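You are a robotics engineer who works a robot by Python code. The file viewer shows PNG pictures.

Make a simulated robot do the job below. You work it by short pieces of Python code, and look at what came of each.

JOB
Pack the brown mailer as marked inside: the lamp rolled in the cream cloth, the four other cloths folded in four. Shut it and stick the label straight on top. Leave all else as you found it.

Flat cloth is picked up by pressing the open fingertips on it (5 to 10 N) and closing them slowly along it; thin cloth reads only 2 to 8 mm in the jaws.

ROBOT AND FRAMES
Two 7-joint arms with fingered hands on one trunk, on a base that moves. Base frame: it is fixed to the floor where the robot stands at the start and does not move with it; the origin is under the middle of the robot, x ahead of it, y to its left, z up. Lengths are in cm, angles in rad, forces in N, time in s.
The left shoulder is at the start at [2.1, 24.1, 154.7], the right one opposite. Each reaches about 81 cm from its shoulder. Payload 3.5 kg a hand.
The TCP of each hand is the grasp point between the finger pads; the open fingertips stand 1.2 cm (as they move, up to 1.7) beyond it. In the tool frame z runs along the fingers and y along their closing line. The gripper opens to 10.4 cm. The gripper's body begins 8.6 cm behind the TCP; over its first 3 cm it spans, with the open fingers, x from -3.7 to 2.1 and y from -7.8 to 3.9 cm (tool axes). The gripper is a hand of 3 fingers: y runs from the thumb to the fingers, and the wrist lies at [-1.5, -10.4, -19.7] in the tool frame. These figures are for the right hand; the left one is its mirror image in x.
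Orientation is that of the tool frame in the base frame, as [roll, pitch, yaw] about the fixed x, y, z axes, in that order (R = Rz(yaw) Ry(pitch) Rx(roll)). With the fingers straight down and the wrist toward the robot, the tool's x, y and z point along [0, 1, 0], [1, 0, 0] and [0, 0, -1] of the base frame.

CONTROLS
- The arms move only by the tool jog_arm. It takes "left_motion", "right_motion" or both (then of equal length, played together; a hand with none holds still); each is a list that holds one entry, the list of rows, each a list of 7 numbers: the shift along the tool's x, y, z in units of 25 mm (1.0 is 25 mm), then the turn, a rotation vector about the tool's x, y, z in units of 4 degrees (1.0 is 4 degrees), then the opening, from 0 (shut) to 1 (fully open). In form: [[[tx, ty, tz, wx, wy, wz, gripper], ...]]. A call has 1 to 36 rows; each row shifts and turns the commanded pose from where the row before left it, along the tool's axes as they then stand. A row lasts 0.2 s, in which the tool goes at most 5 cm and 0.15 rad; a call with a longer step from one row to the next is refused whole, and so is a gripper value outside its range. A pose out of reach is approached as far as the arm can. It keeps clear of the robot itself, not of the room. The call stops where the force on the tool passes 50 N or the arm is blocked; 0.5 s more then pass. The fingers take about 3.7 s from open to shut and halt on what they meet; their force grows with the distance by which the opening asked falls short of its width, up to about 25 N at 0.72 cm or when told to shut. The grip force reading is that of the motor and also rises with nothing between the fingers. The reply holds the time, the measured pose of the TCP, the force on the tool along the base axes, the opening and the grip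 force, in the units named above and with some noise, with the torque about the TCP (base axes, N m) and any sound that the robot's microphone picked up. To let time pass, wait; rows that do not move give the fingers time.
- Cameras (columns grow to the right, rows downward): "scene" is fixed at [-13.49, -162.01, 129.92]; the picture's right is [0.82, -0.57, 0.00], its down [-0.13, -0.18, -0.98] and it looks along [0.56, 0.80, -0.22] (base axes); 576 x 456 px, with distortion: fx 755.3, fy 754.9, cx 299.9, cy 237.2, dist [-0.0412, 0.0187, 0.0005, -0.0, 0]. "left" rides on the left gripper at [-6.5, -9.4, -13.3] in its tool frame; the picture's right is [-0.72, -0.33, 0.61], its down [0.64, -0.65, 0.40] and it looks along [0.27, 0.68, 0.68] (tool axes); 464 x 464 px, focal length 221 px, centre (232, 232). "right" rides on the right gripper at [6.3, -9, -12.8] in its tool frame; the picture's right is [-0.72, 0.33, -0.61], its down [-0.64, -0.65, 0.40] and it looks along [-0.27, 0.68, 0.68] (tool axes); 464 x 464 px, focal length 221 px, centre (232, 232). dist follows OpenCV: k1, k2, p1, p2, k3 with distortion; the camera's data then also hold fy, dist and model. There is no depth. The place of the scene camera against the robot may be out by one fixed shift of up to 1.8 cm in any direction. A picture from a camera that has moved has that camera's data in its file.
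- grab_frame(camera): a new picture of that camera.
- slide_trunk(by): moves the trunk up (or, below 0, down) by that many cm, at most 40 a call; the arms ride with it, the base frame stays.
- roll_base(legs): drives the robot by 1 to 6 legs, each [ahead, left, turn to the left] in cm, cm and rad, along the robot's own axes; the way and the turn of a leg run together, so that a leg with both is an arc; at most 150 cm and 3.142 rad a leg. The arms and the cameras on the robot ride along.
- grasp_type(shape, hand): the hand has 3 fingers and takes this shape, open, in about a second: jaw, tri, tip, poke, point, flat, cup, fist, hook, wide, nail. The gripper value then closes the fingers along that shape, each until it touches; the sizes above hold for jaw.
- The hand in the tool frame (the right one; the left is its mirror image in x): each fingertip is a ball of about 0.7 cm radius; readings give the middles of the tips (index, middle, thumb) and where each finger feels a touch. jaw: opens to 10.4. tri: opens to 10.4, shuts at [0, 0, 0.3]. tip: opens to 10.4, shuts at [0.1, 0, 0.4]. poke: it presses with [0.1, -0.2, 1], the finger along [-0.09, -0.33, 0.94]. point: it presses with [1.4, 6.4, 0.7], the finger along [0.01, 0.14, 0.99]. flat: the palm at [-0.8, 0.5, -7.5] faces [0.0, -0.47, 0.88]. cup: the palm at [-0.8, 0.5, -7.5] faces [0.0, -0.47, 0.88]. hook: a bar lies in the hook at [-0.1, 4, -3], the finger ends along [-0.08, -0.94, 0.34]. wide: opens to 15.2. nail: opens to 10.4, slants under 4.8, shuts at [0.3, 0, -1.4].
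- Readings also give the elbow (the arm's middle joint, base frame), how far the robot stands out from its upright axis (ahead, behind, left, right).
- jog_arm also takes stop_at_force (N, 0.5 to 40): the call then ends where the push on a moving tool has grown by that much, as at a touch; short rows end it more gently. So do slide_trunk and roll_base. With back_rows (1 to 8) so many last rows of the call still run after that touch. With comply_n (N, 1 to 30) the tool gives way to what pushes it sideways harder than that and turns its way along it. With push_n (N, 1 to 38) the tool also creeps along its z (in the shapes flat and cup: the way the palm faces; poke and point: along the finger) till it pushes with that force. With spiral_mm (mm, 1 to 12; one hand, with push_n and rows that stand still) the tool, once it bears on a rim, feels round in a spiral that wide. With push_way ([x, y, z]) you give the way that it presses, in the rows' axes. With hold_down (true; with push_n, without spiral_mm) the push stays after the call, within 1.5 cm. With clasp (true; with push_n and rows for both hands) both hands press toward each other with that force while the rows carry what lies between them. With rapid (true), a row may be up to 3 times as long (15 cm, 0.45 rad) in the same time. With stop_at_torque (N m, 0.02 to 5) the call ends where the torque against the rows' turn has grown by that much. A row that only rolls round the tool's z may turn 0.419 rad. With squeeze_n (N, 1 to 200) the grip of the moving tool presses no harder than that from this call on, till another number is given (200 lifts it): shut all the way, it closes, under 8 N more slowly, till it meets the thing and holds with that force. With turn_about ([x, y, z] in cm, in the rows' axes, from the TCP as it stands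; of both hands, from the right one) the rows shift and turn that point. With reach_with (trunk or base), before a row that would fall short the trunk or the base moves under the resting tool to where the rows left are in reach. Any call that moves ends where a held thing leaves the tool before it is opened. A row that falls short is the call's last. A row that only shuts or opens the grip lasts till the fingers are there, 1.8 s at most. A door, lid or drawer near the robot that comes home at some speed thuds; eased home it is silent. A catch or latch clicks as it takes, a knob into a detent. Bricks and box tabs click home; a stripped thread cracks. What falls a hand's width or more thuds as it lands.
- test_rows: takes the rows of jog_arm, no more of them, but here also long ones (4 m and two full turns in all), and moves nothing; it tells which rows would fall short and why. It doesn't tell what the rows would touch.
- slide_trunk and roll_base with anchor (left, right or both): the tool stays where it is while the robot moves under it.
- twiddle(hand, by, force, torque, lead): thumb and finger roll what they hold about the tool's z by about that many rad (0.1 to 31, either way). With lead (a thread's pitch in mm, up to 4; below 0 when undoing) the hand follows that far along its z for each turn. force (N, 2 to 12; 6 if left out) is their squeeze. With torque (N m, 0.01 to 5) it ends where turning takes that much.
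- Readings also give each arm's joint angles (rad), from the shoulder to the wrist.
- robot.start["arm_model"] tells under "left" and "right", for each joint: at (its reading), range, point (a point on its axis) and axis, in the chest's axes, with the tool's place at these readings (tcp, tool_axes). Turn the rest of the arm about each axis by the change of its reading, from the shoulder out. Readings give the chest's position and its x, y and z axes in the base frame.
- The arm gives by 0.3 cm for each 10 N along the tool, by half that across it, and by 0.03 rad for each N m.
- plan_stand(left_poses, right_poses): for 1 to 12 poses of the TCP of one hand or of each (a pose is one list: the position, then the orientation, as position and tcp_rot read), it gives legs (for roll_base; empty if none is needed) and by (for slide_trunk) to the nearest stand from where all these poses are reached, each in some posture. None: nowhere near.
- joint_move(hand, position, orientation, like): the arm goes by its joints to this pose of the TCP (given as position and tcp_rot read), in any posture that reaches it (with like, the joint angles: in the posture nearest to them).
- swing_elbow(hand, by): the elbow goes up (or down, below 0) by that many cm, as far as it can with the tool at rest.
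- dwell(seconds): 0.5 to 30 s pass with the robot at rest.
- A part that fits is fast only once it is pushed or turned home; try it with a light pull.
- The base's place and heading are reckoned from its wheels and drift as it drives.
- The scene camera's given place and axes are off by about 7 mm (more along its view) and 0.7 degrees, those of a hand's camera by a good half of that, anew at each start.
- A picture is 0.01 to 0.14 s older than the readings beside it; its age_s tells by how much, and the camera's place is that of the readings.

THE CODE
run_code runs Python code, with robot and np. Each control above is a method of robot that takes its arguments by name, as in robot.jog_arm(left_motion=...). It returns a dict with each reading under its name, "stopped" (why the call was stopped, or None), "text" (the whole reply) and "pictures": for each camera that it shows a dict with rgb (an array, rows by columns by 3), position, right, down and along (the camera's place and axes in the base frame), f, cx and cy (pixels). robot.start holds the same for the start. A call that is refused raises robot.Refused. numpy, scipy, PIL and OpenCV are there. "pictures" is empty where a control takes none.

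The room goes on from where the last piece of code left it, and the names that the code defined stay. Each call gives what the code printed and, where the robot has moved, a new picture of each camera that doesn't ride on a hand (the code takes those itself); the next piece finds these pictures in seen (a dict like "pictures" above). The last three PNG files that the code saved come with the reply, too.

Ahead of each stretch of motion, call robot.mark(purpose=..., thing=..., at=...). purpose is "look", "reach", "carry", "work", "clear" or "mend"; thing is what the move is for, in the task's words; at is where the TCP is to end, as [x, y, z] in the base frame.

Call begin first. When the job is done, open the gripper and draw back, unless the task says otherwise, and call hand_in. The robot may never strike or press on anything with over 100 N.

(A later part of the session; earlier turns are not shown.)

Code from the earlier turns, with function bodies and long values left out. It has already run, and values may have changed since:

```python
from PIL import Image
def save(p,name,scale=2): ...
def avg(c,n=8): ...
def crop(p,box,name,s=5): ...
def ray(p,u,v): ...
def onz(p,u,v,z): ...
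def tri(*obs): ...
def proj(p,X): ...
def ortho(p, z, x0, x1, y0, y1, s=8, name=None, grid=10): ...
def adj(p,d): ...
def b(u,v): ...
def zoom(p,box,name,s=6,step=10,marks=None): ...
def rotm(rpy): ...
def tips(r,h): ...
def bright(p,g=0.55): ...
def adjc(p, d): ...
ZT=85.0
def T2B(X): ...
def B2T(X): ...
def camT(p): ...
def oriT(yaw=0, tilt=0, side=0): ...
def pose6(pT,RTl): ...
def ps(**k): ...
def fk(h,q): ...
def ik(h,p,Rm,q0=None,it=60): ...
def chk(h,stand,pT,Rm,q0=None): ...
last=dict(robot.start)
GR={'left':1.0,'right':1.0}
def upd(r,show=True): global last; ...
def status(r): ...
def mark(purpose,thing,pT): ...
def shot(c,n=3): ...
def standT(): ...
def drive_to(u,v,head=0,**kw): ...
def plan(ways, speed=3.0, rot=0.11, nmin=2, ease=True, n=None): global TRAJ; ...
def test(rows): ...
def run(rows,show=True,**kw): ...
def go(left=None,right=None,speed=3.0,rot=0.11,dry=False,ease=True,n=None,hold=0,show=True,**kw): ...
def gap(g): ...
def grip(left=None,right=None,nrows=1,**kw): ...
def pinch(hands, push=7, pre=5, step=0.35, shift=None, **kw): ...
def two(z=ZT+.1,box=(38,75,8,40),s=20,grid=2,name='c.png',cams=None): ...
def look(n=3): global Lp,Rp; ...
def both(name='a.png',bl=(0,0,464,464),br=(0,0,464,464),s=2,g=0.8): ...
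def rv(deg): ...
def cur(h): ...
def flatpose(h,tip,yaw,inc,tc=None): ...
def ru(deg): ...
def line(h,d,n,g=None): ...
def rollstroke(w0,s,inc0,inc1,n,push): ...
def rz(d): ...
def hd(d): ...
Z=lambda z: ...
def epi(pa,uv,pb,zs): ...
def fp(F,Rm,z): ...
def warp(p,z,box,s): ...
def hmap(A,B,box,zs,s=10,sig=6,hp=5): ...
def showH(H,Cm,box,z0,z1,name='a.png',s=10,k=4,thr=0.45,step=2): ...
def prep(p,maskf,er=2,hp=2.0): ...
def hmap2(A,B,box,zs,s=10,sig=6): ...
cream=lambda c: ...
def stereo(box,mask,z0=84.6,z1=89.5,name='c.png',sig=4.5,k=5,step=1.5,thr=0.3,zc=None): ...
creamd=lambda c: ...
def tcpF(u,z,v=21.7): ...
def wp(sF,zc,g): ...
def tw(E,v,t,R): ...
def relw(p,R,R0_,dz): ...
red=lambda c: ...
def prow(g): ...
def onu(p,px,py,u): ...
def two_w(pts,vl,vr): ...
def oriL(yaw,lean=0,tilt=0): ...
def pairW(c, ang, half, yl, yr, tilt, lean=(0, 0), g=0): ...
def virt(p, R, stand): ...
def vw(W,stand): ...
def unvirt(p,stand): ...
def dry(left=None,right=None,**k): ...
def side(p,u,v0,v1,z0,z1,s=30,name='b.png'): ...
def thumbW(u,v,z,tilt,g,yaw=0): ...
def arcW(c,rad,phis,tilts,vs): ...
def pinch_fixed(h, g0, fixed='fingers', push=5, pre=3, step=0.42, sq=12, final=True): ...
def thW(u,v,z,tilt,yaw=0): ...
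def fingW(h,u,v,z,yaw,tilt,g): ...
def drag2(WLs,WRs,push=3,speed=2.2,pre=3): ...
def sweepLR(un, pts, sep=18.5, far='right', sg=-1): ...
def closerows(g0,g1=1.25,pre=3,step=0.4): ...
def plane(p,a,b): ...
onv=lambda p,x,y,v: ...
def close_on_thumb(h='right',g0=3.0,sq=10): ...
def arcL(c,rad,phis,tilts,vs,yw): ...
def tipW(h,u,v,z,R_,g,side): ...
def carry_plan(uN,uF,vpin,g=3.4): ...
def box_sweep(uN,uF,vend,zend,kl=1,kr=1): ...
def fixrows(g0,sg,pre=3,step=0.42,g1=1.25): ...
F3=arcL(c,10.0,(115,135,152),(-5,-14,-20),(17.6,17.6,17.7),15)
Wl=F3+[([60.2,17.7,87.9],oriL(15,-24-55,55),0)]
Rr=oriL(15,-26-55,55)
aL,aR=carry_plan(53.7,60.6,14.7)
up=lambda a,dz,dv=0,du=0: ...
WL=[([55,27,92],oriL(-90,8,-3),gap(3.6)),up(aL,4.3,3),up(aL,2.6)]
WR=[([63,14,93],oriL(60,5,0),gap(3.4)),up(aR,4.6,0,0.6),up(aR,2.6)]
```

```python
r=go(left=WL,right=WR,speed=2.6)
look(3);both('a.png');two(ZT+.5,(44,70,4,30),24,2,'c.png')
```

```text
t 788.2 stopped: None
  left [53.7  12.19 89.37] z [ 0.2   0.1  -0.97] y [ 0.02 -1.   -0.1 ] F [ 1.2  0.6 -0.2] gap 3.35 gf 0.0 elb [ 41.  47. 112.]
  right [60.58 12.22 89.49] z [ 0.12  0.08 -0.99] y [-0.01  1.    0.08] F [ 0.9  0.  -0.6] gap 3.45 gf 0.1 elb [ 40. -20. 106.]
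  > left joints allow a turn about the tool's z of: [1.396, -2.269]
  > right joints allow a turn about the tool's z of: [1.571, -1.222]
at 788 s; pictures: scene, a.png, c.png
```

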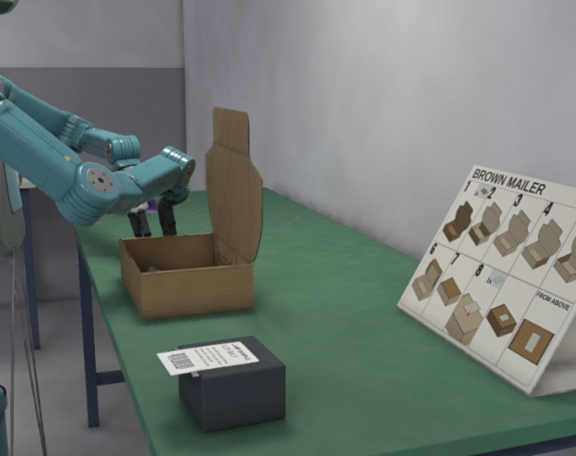

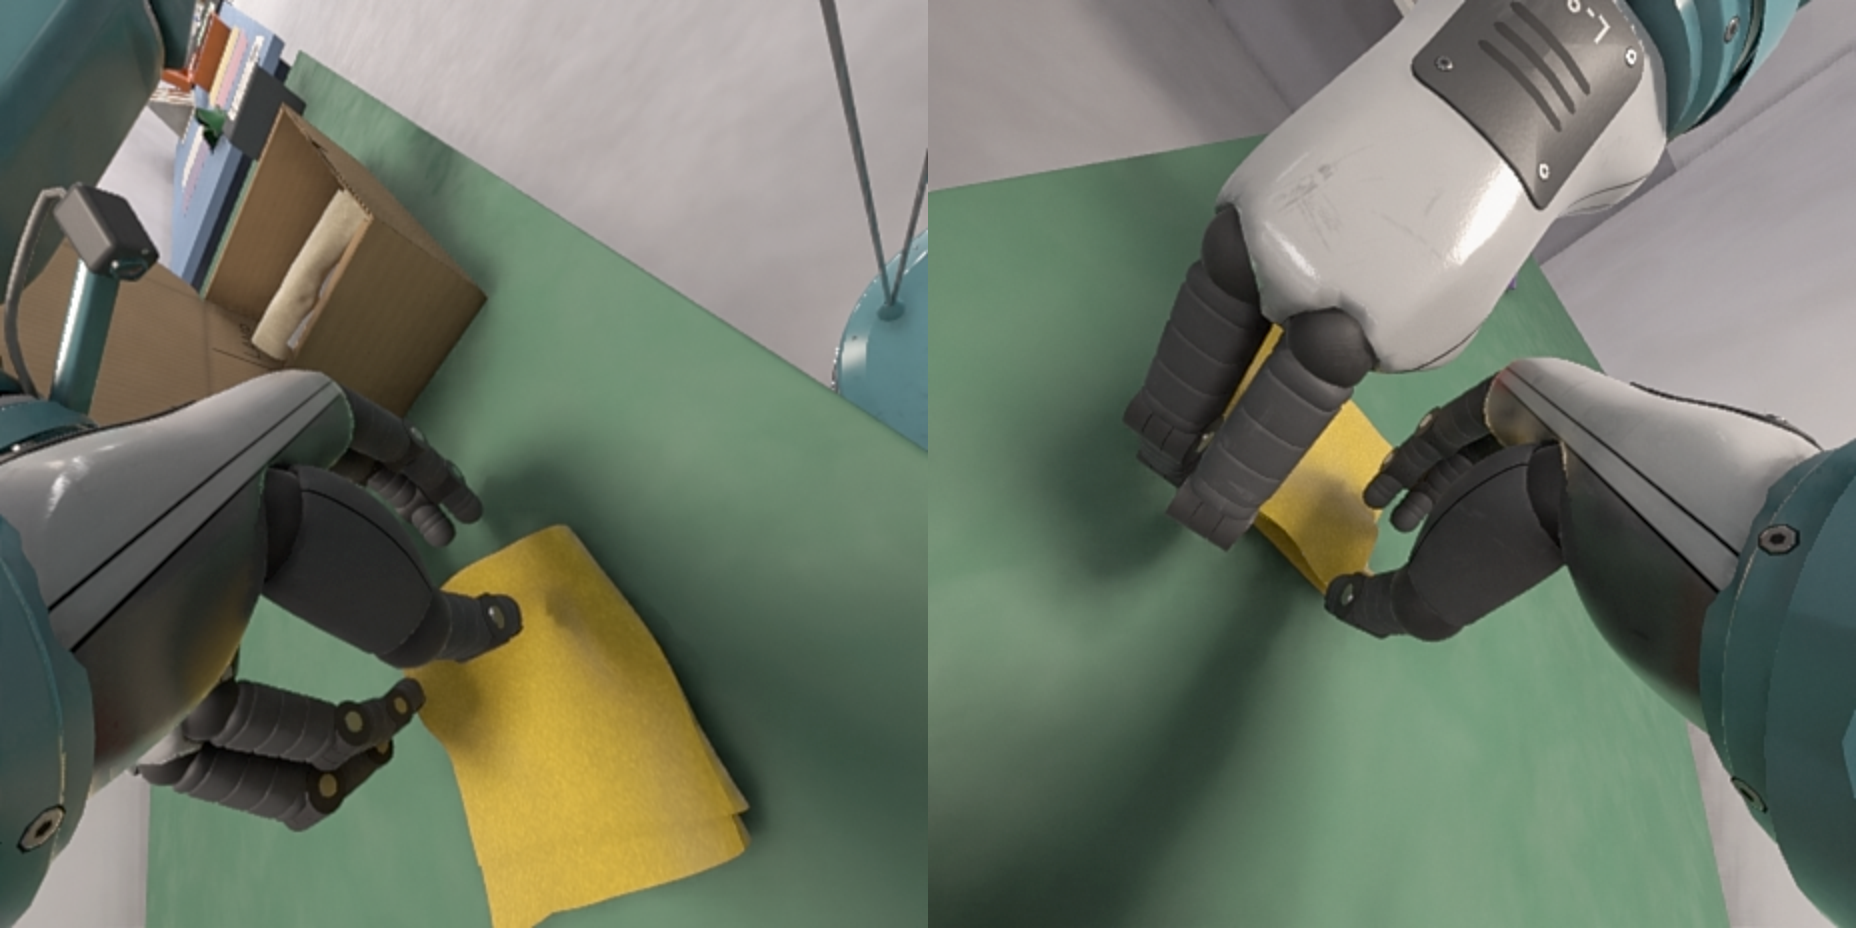

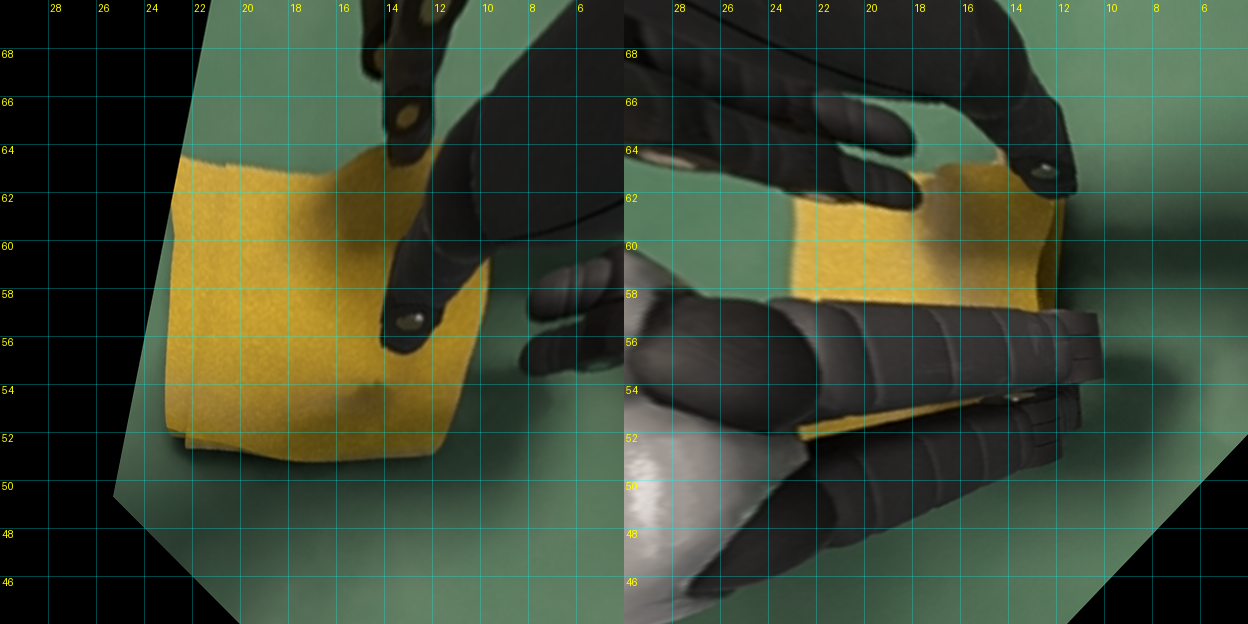

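```python
aL,aR=carry_plan(53.5,60.4,14.4)
r=go(left=[aL],right=[aR],speed=1.0)
mark('work','yellow cloth',aR[0])
r=run({'left':fixrows(3.4,-1),'right':fixrows(3.4,1)},push_n=4,squeeze_n=10)
look(3);both('a.png',(120,160,400,440),(40,130,320,410),3.2)
```

```text
t 789.5 stopped: None
  left [53.59 11.84 86.79] z [ 0.21  0.11 -0.97] y [ 0.02 -0.99 -0.1 ] F [ 1.  -0.  -0.1] gap 3.35 gf 0.0 elb [ 40.  46. 111.]
  right [60.41 12.03 86.77] z [ 0.12  0.09 -0.99] y [-0.01  1.    0.09] F [ 1.2 -0.8 -0.5] gap 3.45 gf 0.1 elb [ 39. -19. 105.]
  > left joints allow a turn about the tool's z of: [1.396, -2.443]
  > right joints allow a turn about the tool's z of: [1.571, -1.047]
t 791.8 stopped: None
  left [53.69 12.94 86.11] z [ 0.21  0.1  -0.97] y [ 0.02 -0.99 -0.1 ] F [ 1.  -1.   4.2] gap 1.72 gf 10.2 elb [ 40.  47. 111.]
  right [60.45 13.21 86.04] z [ 0.12  0.1  -0.99] y [-0.01  1.    0.1 ] F [0.8 0.  2.7] gap 1.61 gf 9.7 elb [ 39. -18. 105.]
  > left_touch: [[-0.95, 1.19, 1.1], -, -]
  > left joints allow a turn about the tool's z of: [1.396, -2.443]
  > right joints allow a turn about the tool's z of: [1.396, -1.047]
at 792 s; pictures: scene, a.png
```

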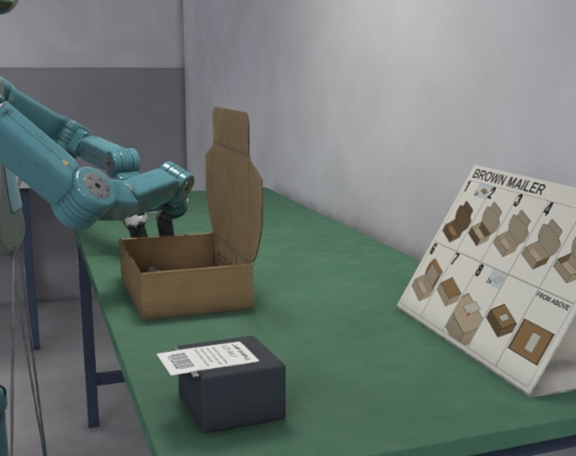

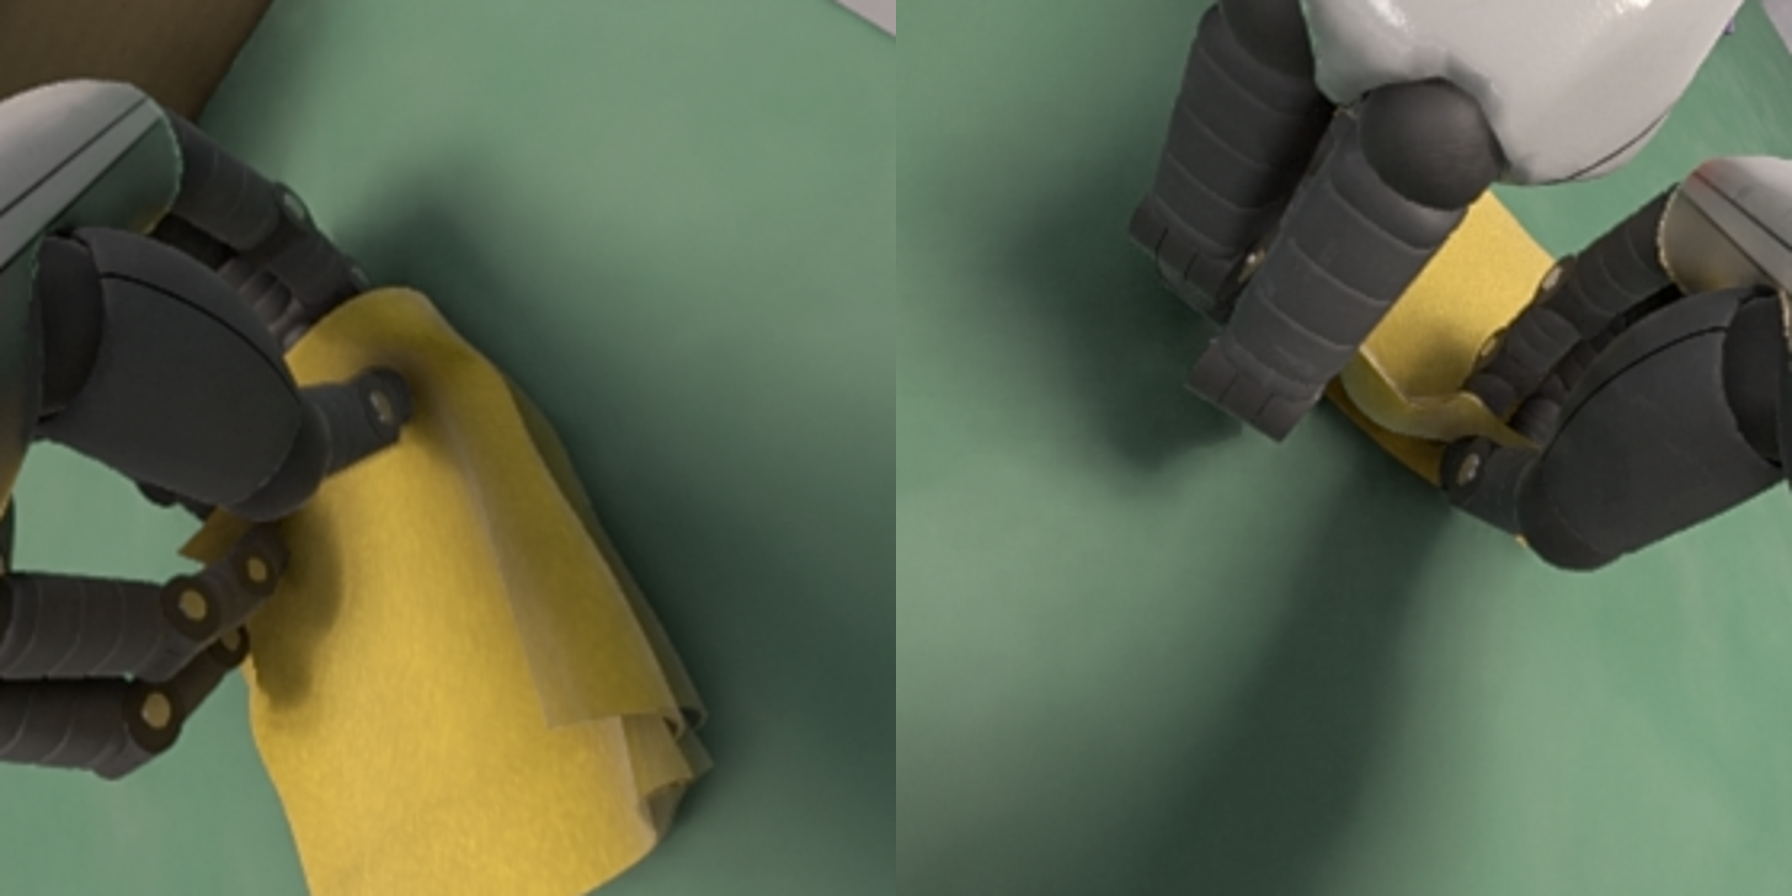

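```python
look(6);both('a.png',(150,250,290,390),(150,220,270,340),7,0.6)
print([B2T(x).round(2) for x in tips(last,'left')],[B2T(x).round(2) for x in tips(last,'right')])
two(ZT+.5,(46,68,6,28),30,2,'c.png')
```

```text
[array([53.23, 11.77, 85.75]), array([54.82, 11.51, 86.05]), array([53.63, 13.85, 86.22])] [array([59.92, 14.33, 86.06]), array([61.51, 14.5 , 86.13]), array([60.37, 12.63, 86.08])]
at 792 s; pictures: a.png, c.png
```

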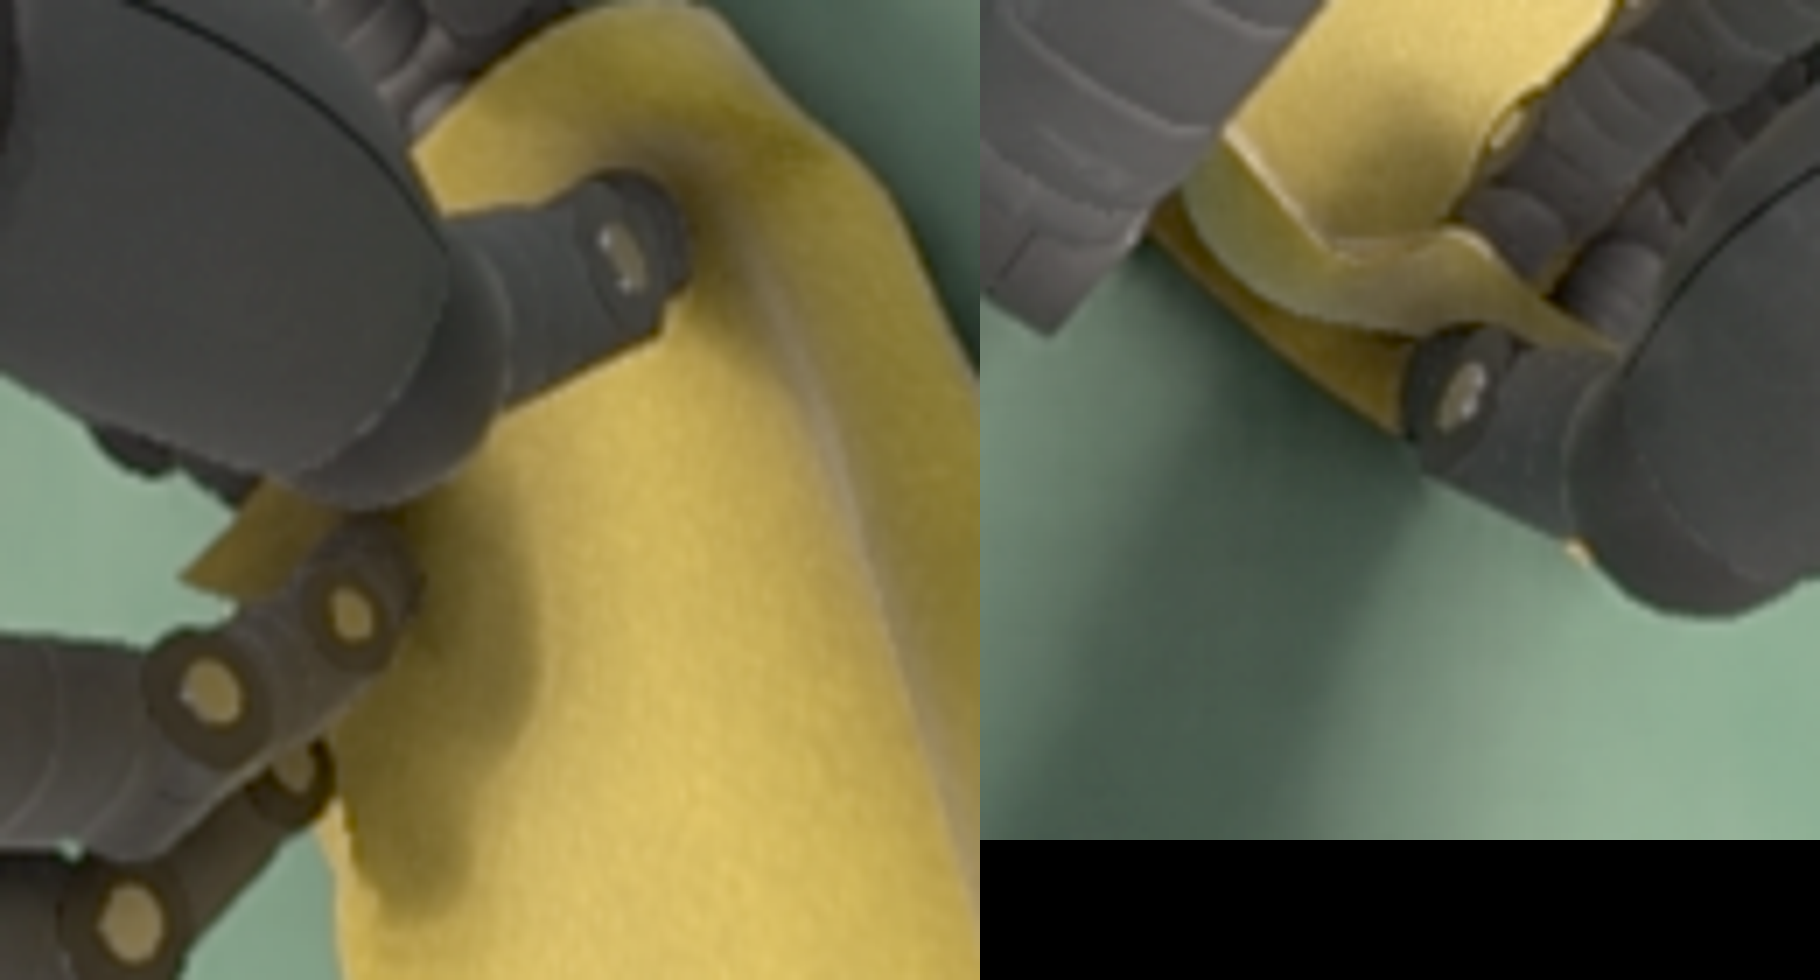

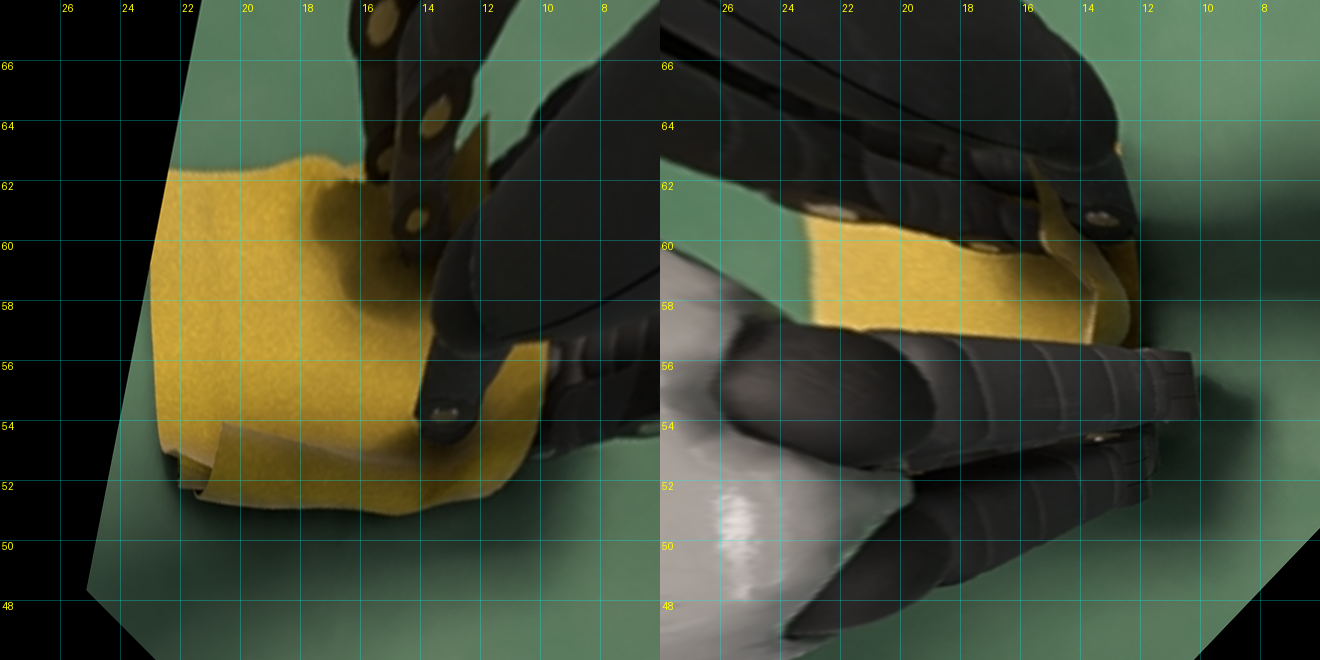

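```python
def pinR(t,g,z=86.05,v=14.5,u=60.7): return tipW('right',u,v,z,oriL(90,7,t),g,'fingers')
W=[pinR(-3,2.0,86.3),pinR(-2,3.6,86.3),pinR(5,3.7,86.15)]
for w in W: print(np.round(w[0],2), np.round(np.array(w[0])+w[1]@[0,-(3.7/2+0.8),0.3],2))
print(cur('right')[0])
```

```text
[60.65 12.8  86.74] [60.67 10.14 86.58]
[60.65 11.99 86.73] [60.67  9.33 86.53]
[60.68 11.91 86.27] [60.75  9.3  85.75]
[60.451 13.214 86.045]
at 792 s; pictures: none, as the robot has not moved
```

```python
def pinR(t,g,z=86.05,v=14.5,u=60.45): return tipW('right',u,v,z,oriL(90,7,t),g,'fingers')
W=[pinR(-2,2.0,86.25),pinR(-2,3.4,86.3),pinR(6,3.5,86.25)]
mark('mend','yellow cloth',W[-1][0])
r=go(right=W,speed=1.0,hold=1)
look(5);both('a.png',(150,250,290,390),(130,220,270,360),6.5,0.6)
print([B2T(x).round(2) for x in tips(last,'right')])
two(ZT+.3,(46,68,6,28),30,2,'c.png')
```

```text
t 794.3 stopped: None
  left [53.67 13.   86.07] z [ 0.21  0.1  -0.97] y [ 0.02 -0.99 -0.1 ] F [ 0.1 -0.3  4.8] gap 0.91 gf 0.2 elb [ 40.  47. 111.]
  right [60.51 11.85 86.48] z [ 0.13  0.09 -0.99] y [-0.02  1.    0.09] F [0.4 0.1 2.1] gap 3.51 gf 0.0 elb [ 39. -19. 105.]
  > left_touch: [[-0.92, 0.9, 1.08], -, -]
  > right_touch: [-, -, [0.43, -2.84, 1.24]]
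  > right joints allow a turn about the tool's z of: [1.571, -1.047]
[array([59.88, 14.39, 86.3 ]), array([61.55, 14.3 , 86.46]), array([60.56,  9.48, 85.97])]
at 794 s; pictures: scene, a.png, c.png
```

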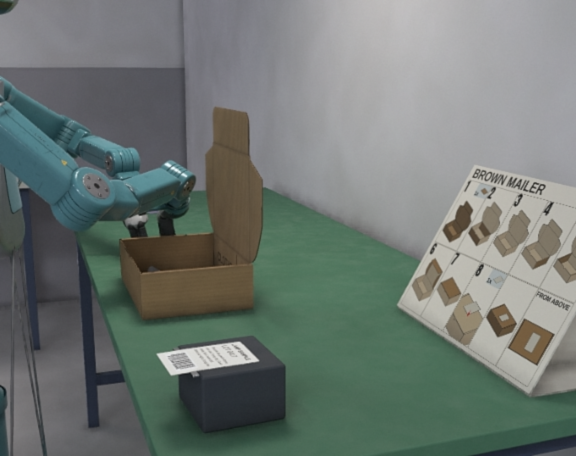

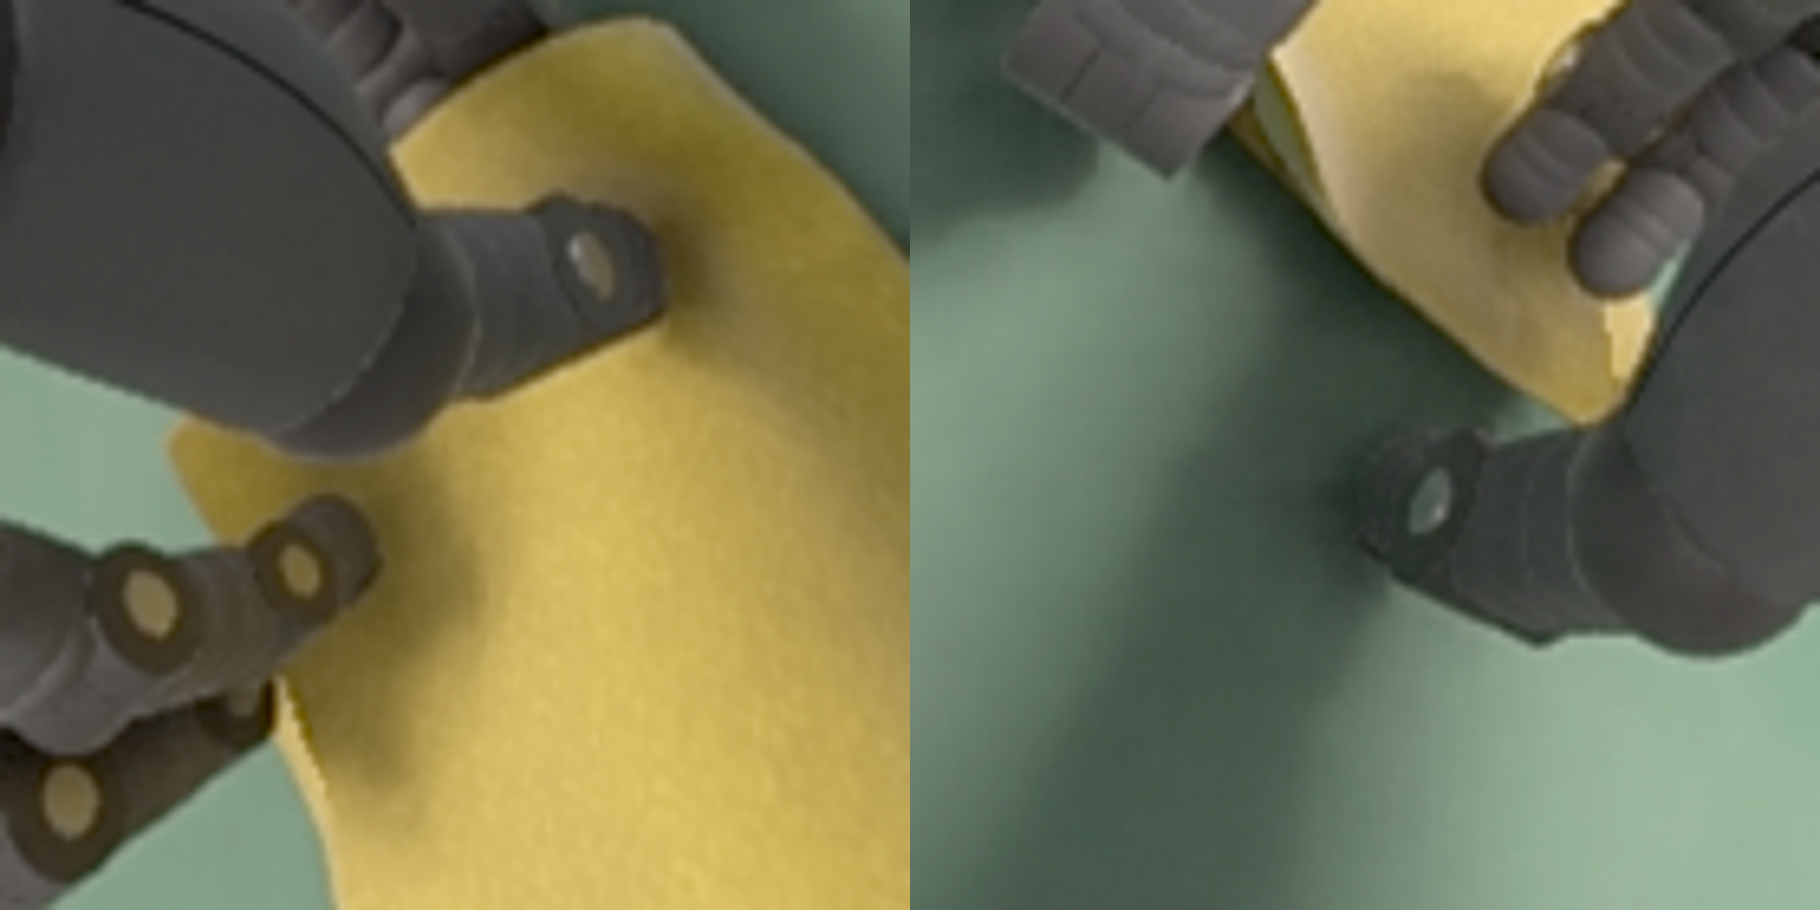

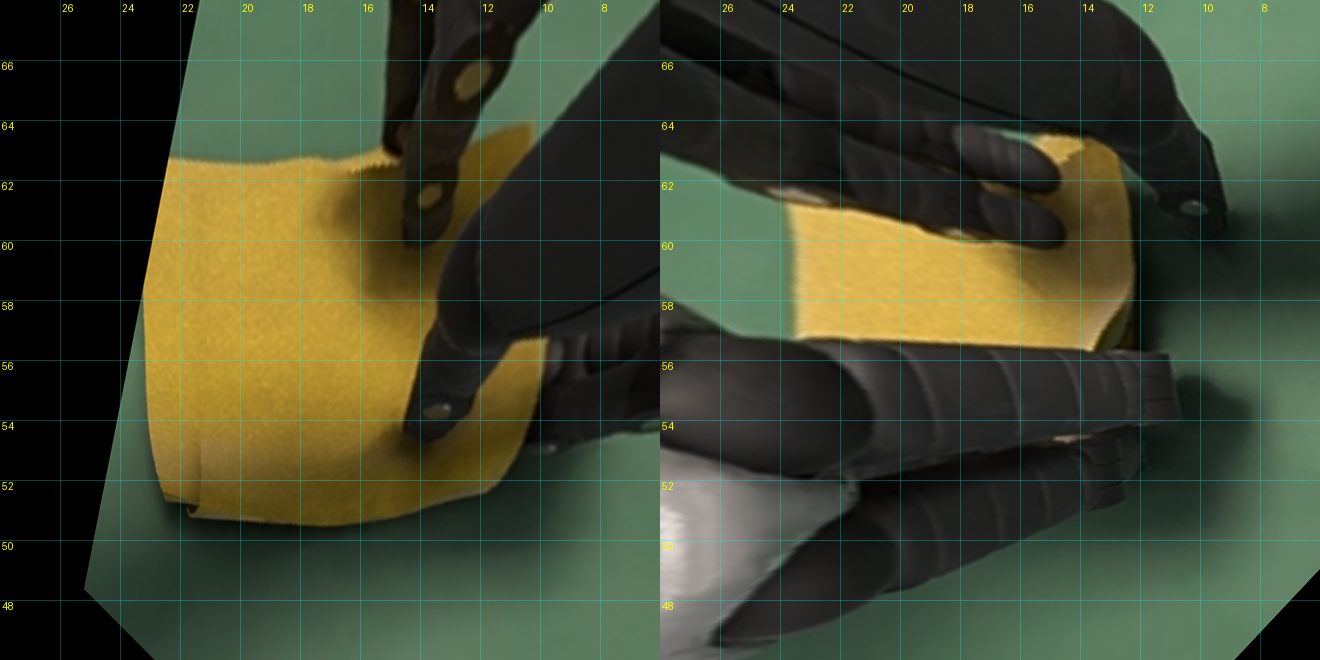

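```python
r=go(right=[pinR(6,3.5,86.3,15.2)],n=2,show=False)
W=[pinR(7.5,2.7,86.3,15.2),pinR(9,2.0,86.28,15.2),pinR(11,1.25,86.28,15.2)]
rows=plan({'right':W},1.0,0.11,ease=False,n=6)
rows['right']=[[0,0,0,0,0,0,GR['right']]]*2+rows['right']
r=run(rows,push_n=4,squeeze_n=10)
look(5);both('a.png',(150,250,290,390),(130,220,270,360),6.5,0.6)
print([B2T(x).round(2) for x in tips(last,'right')])
two(ZT+.3,(46,68,6,28),30,2,'c.png')
```

```text
t 797.3 stopped: None
  left [53.66 13.02 86.07] z [ 0.21  0.1  -0.97] y [ 0.02 -0.99 -0.1 ] F [0.1 0.3 4.7] gap 0.94 gf 0.1 elb [ 40.  47. 111.]
  right [60.3  13.91 86.35] z [ 0.12  0.2  -0.97] y [-0.02  0.98  0.2 ] F [ 0.7 -0.5 -0.6] gap 1.9 gf 9.4 elb [ 39. -18. 104.]
  > left_touch: [[-0.94, 0.86, 1.1], -, -]
  > right joints allow a turn about the tool's z of: [1.396, -1.047]
[array([59.68, 15.03, 86.26]), array([61.38, 15.41, 86.61]), array([60.13, 13.14, 86.17])]
at 798 s; pictures: scene, a.png, c.png
```

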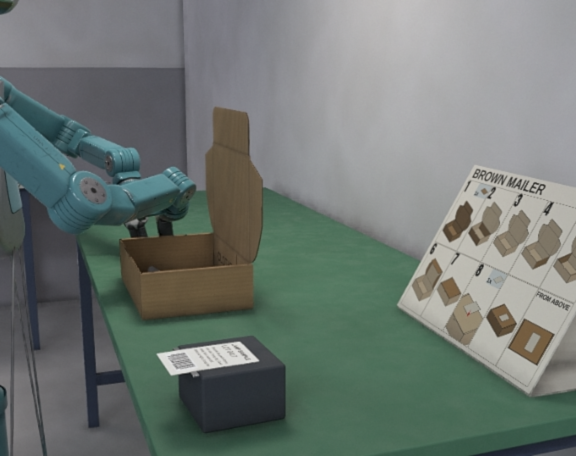

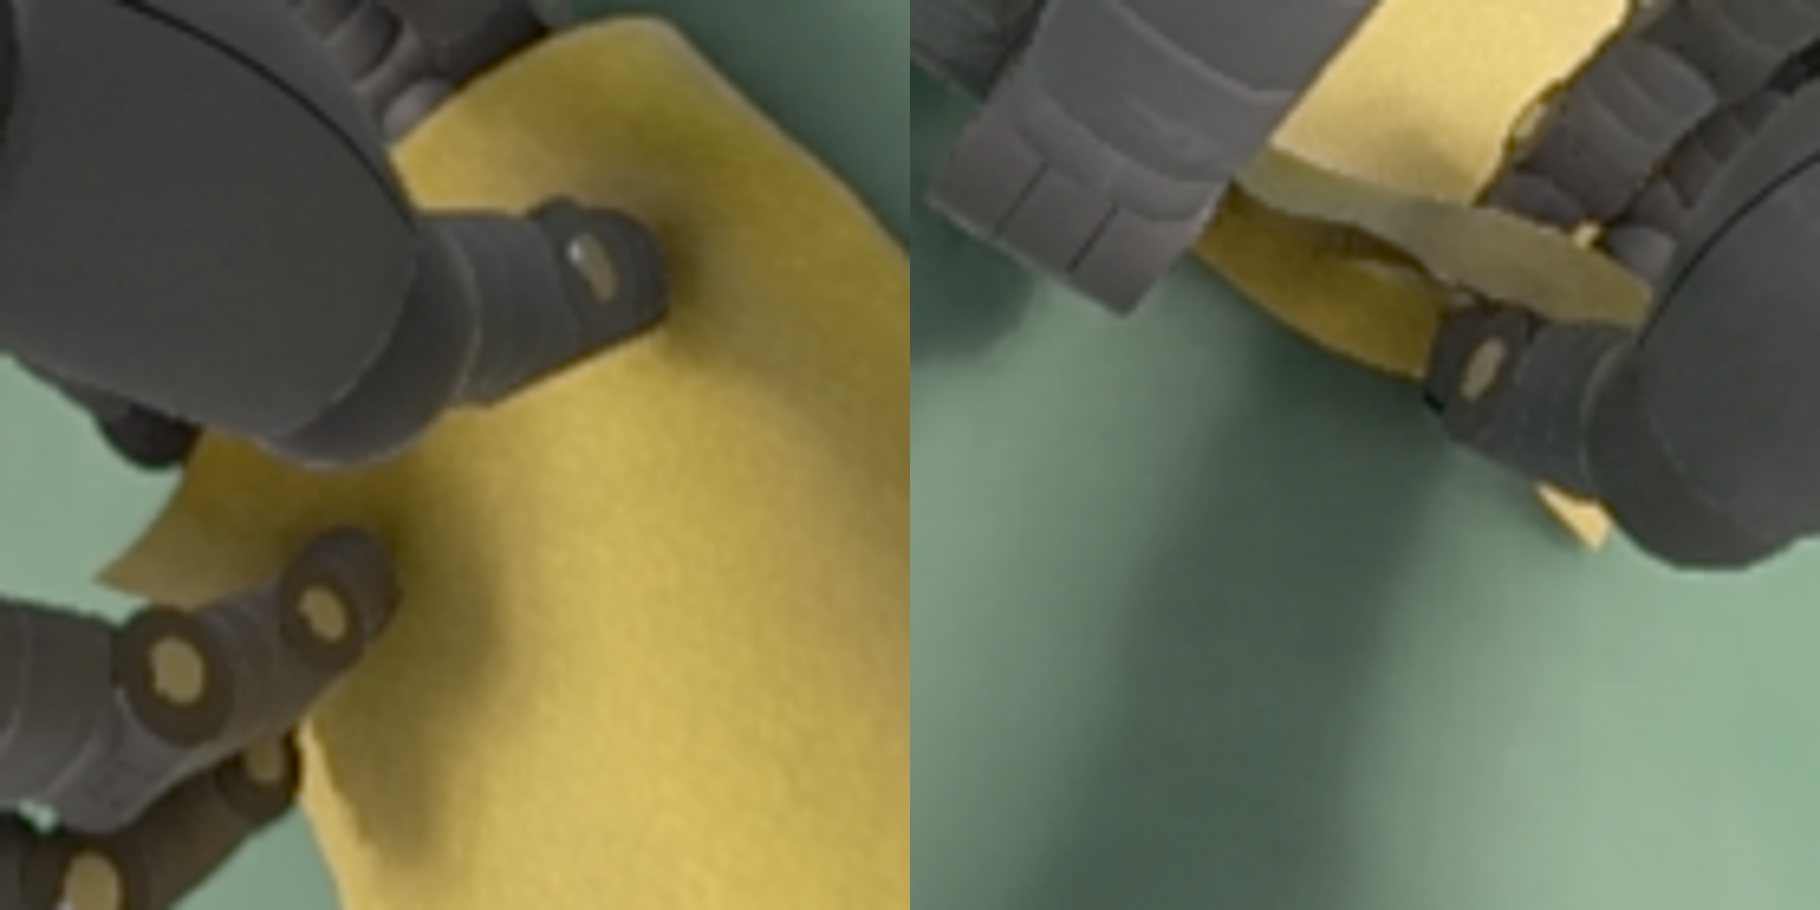

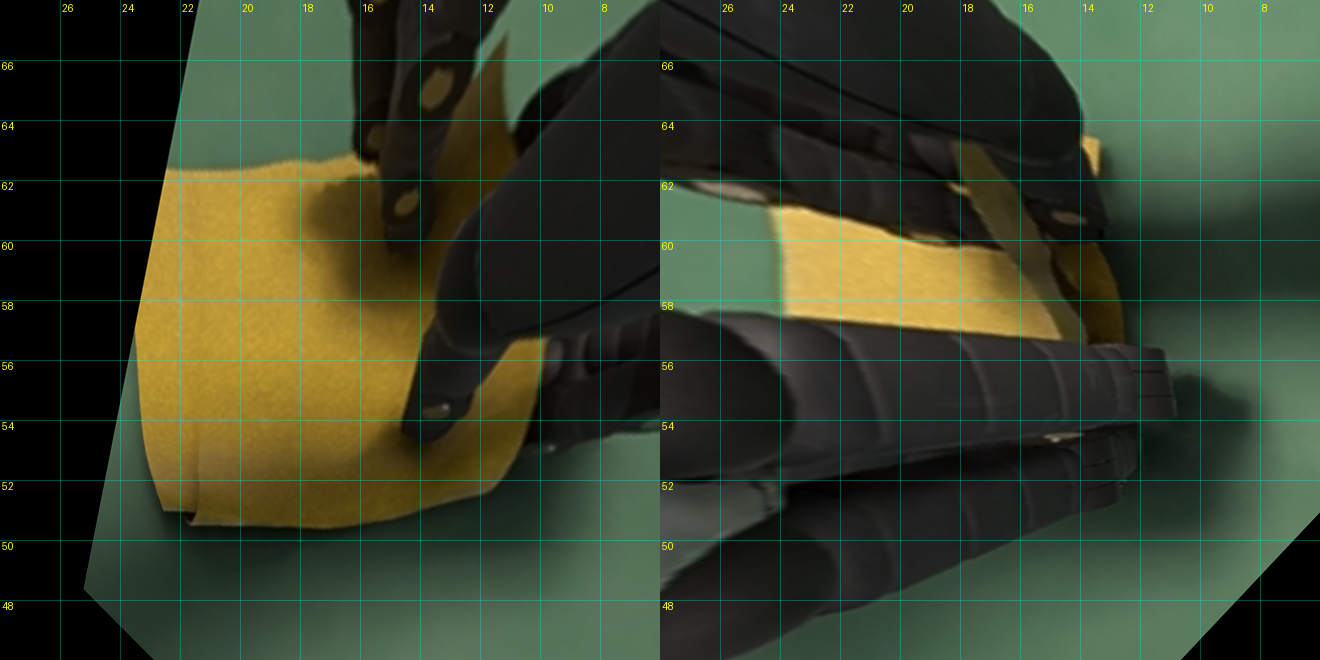

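```python
r=run({'left':[prow(.6),prow(0),prow(0)],'right':[prow(.6),prow(0),prow(0)]},push_n=3,squeeze_n=10)
pl,Rl=cur('left');pr,Rr=cur('right')
mark('carry','yellow cloth',[60.4,13.4,88.6])
r=go(left=[([pl[0],pl[1],88.4],oriL(-90,12,-4),0)],right=[([pr[0],pr[1]-0.4,88.5],oriL(90,7,6),0)],speed=0.9)
look(5);both('a.png',(130,220,310,400),(110,200,290,380),5,0.6)
two(ZT+.3,(46,68,6,28),30,2,'c.png')
```

```text
t 799.0 stopped: None
  left [53.75 13.01 86.11] z [ 0.21  0.11 -0.97] y [ 0.02 -0.99 -0.1 ] F [ 1.9 -0.   3.3] gap 0.81 gf 10.0 elb [ 40.  47. 111.]
  right [60.38 14.06 86.25] z [ 0.12  0.2  -0.97] y [-0.02  0.98  0.2 ] F [-0.7 -0.9  3.2] gap 0.9 gf 10.1 elb [ 39. -18. 104.]
  > left_mean force: [1.67, -0.61, 3.07]
  > left_touch: [[-1.03, 0.81, 1.04], -, -]
  > right_mean force: [-0.88, -0.68, 3.12]
  > left joints allow a turn about the tool's z of: [1.571, -2.443]
  > right joints allow a turn about the tool's z of: [1.396, -1.047]
t 800.4 stopped: None
  left [53.73 13.06 88.44] z [ 0.2   0.07 -0.98] y [ 0.02 -1.   -0.07] F [ 0.8  0.4 -0.6] gap 0.55 gf 5.0 elb [ 40.  48. 112.]
  right [60.36 13.57 88.46] z [ 0.12  0.1  -0.99] y [-0.01  0.99  0.1 ] F [ 0.6 -0.  -0.9] gap 0.86 gf 10.5 elb [ 40. -19. 106.]
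  > left joints allow a turn about the tool's z of: [1.396, -2.443]
  > right joints allow a turn about the tool's z of: [1.571, -1.047]
at 800 s; pictures: scene, a.png, c.png
```

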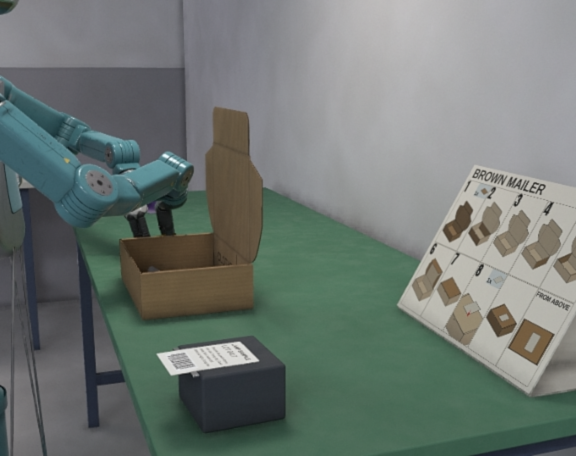

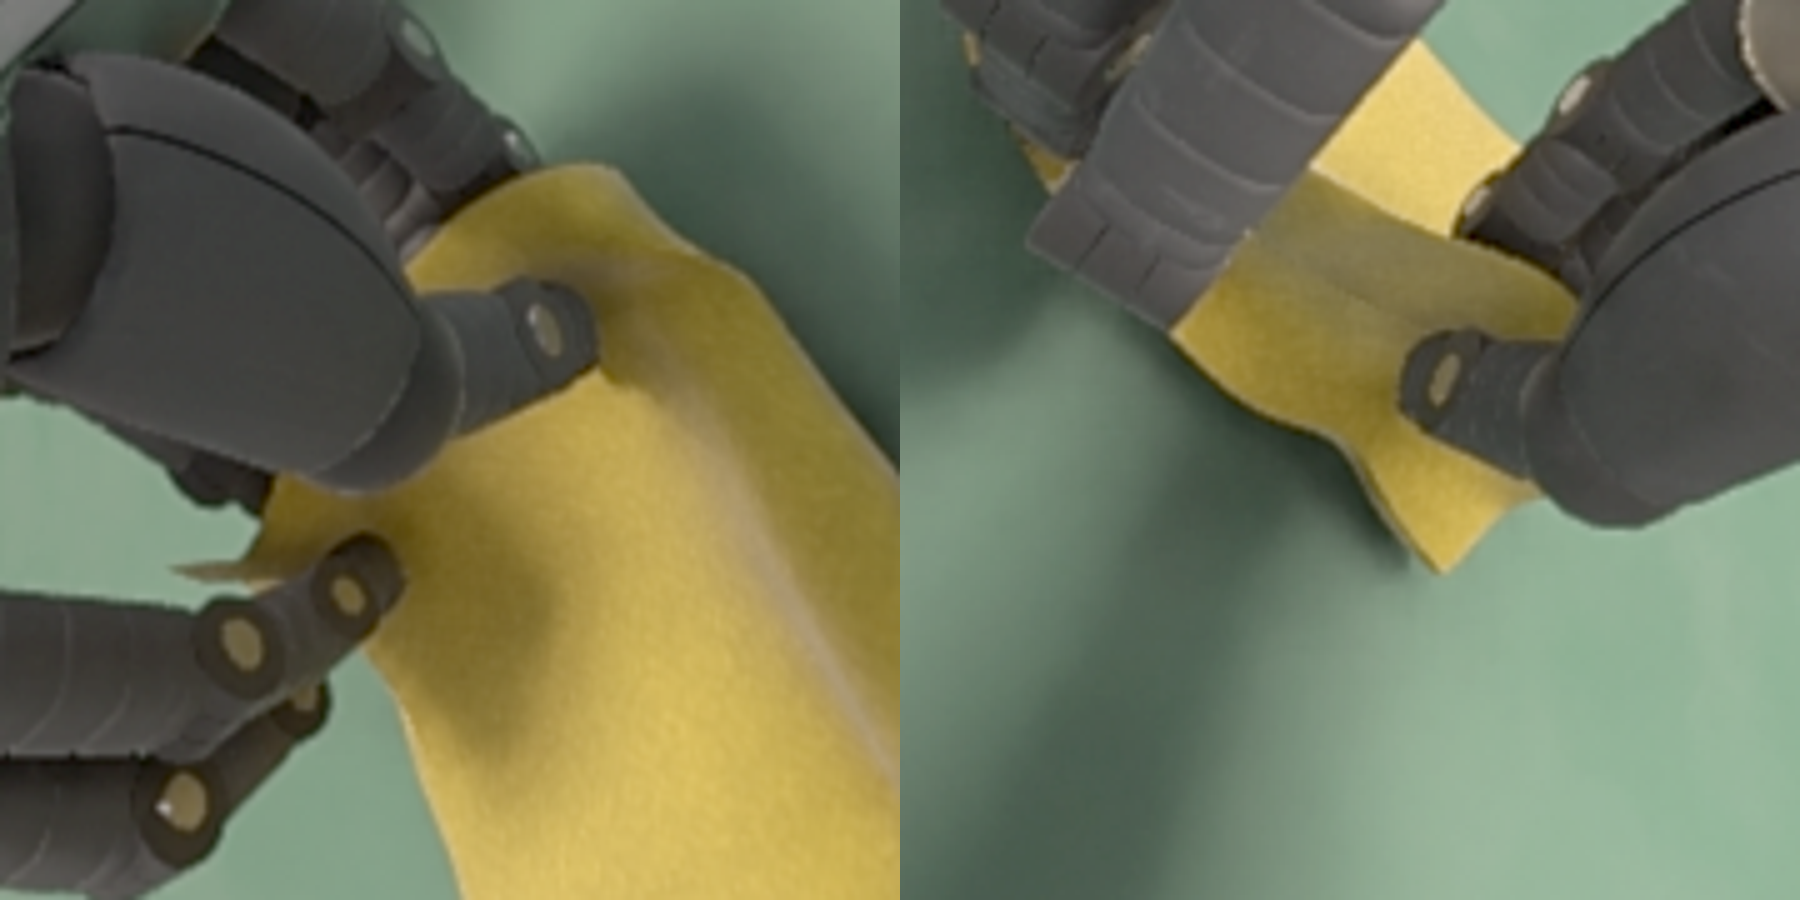

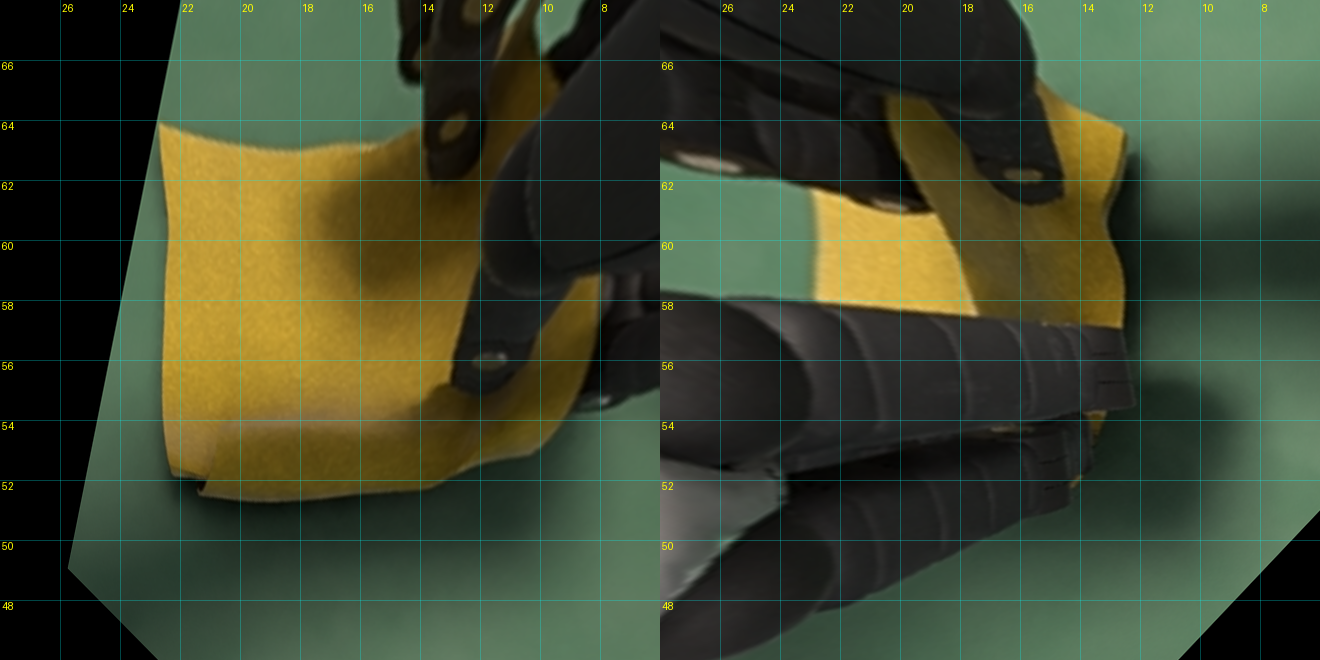

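```python
uN,uF=53.7,60.45
r=go(left=[([uN,13.6,92.5],oriL(-90,12,0),0),([uN,13.0,97.5],oriL(-90,12,0),0)],right=[([uF,13.8,92.5],oriL(90,7,0),0),([uF,13.0,97.5],oriL(90,7,0),0)],speed=1.4)
look(5);both('a.png',(90,200,330,440),(70,160,310,400),3.8,0.6)
S=shot('scene',4);Image.fromarray(bright(S,0.7)['rgb']).crop((110,170,210,260)).resize((1000,900),Image.BICUBIC).save('s.png')
```

```text
t 802.7 stopped: None
  left [53.63 13.   97.5 ] z [ 0.21  0.   -0.98] y [-0.   -1.   -0.01] F [ 1.3  0.1 -0.2] gap 0.55 gf 4.8 elb [ 41.  49. 115.]
  right [60.44 12.99 97.49] z [ 0.12 -0.   -0.99] y [ 0.  1. -0.] F [ 0.1  0.3 -0.8] gap 0.68 gf 10.4 elb [ 43. -19. 109.]
  > left joints allow a turn about the tool's z of: [1.396, -1.745]
  > right joints allow a turn about the tool's z of: [1.571, -1.396]
at 803 s; pictures: scene, a.png, s.png
```

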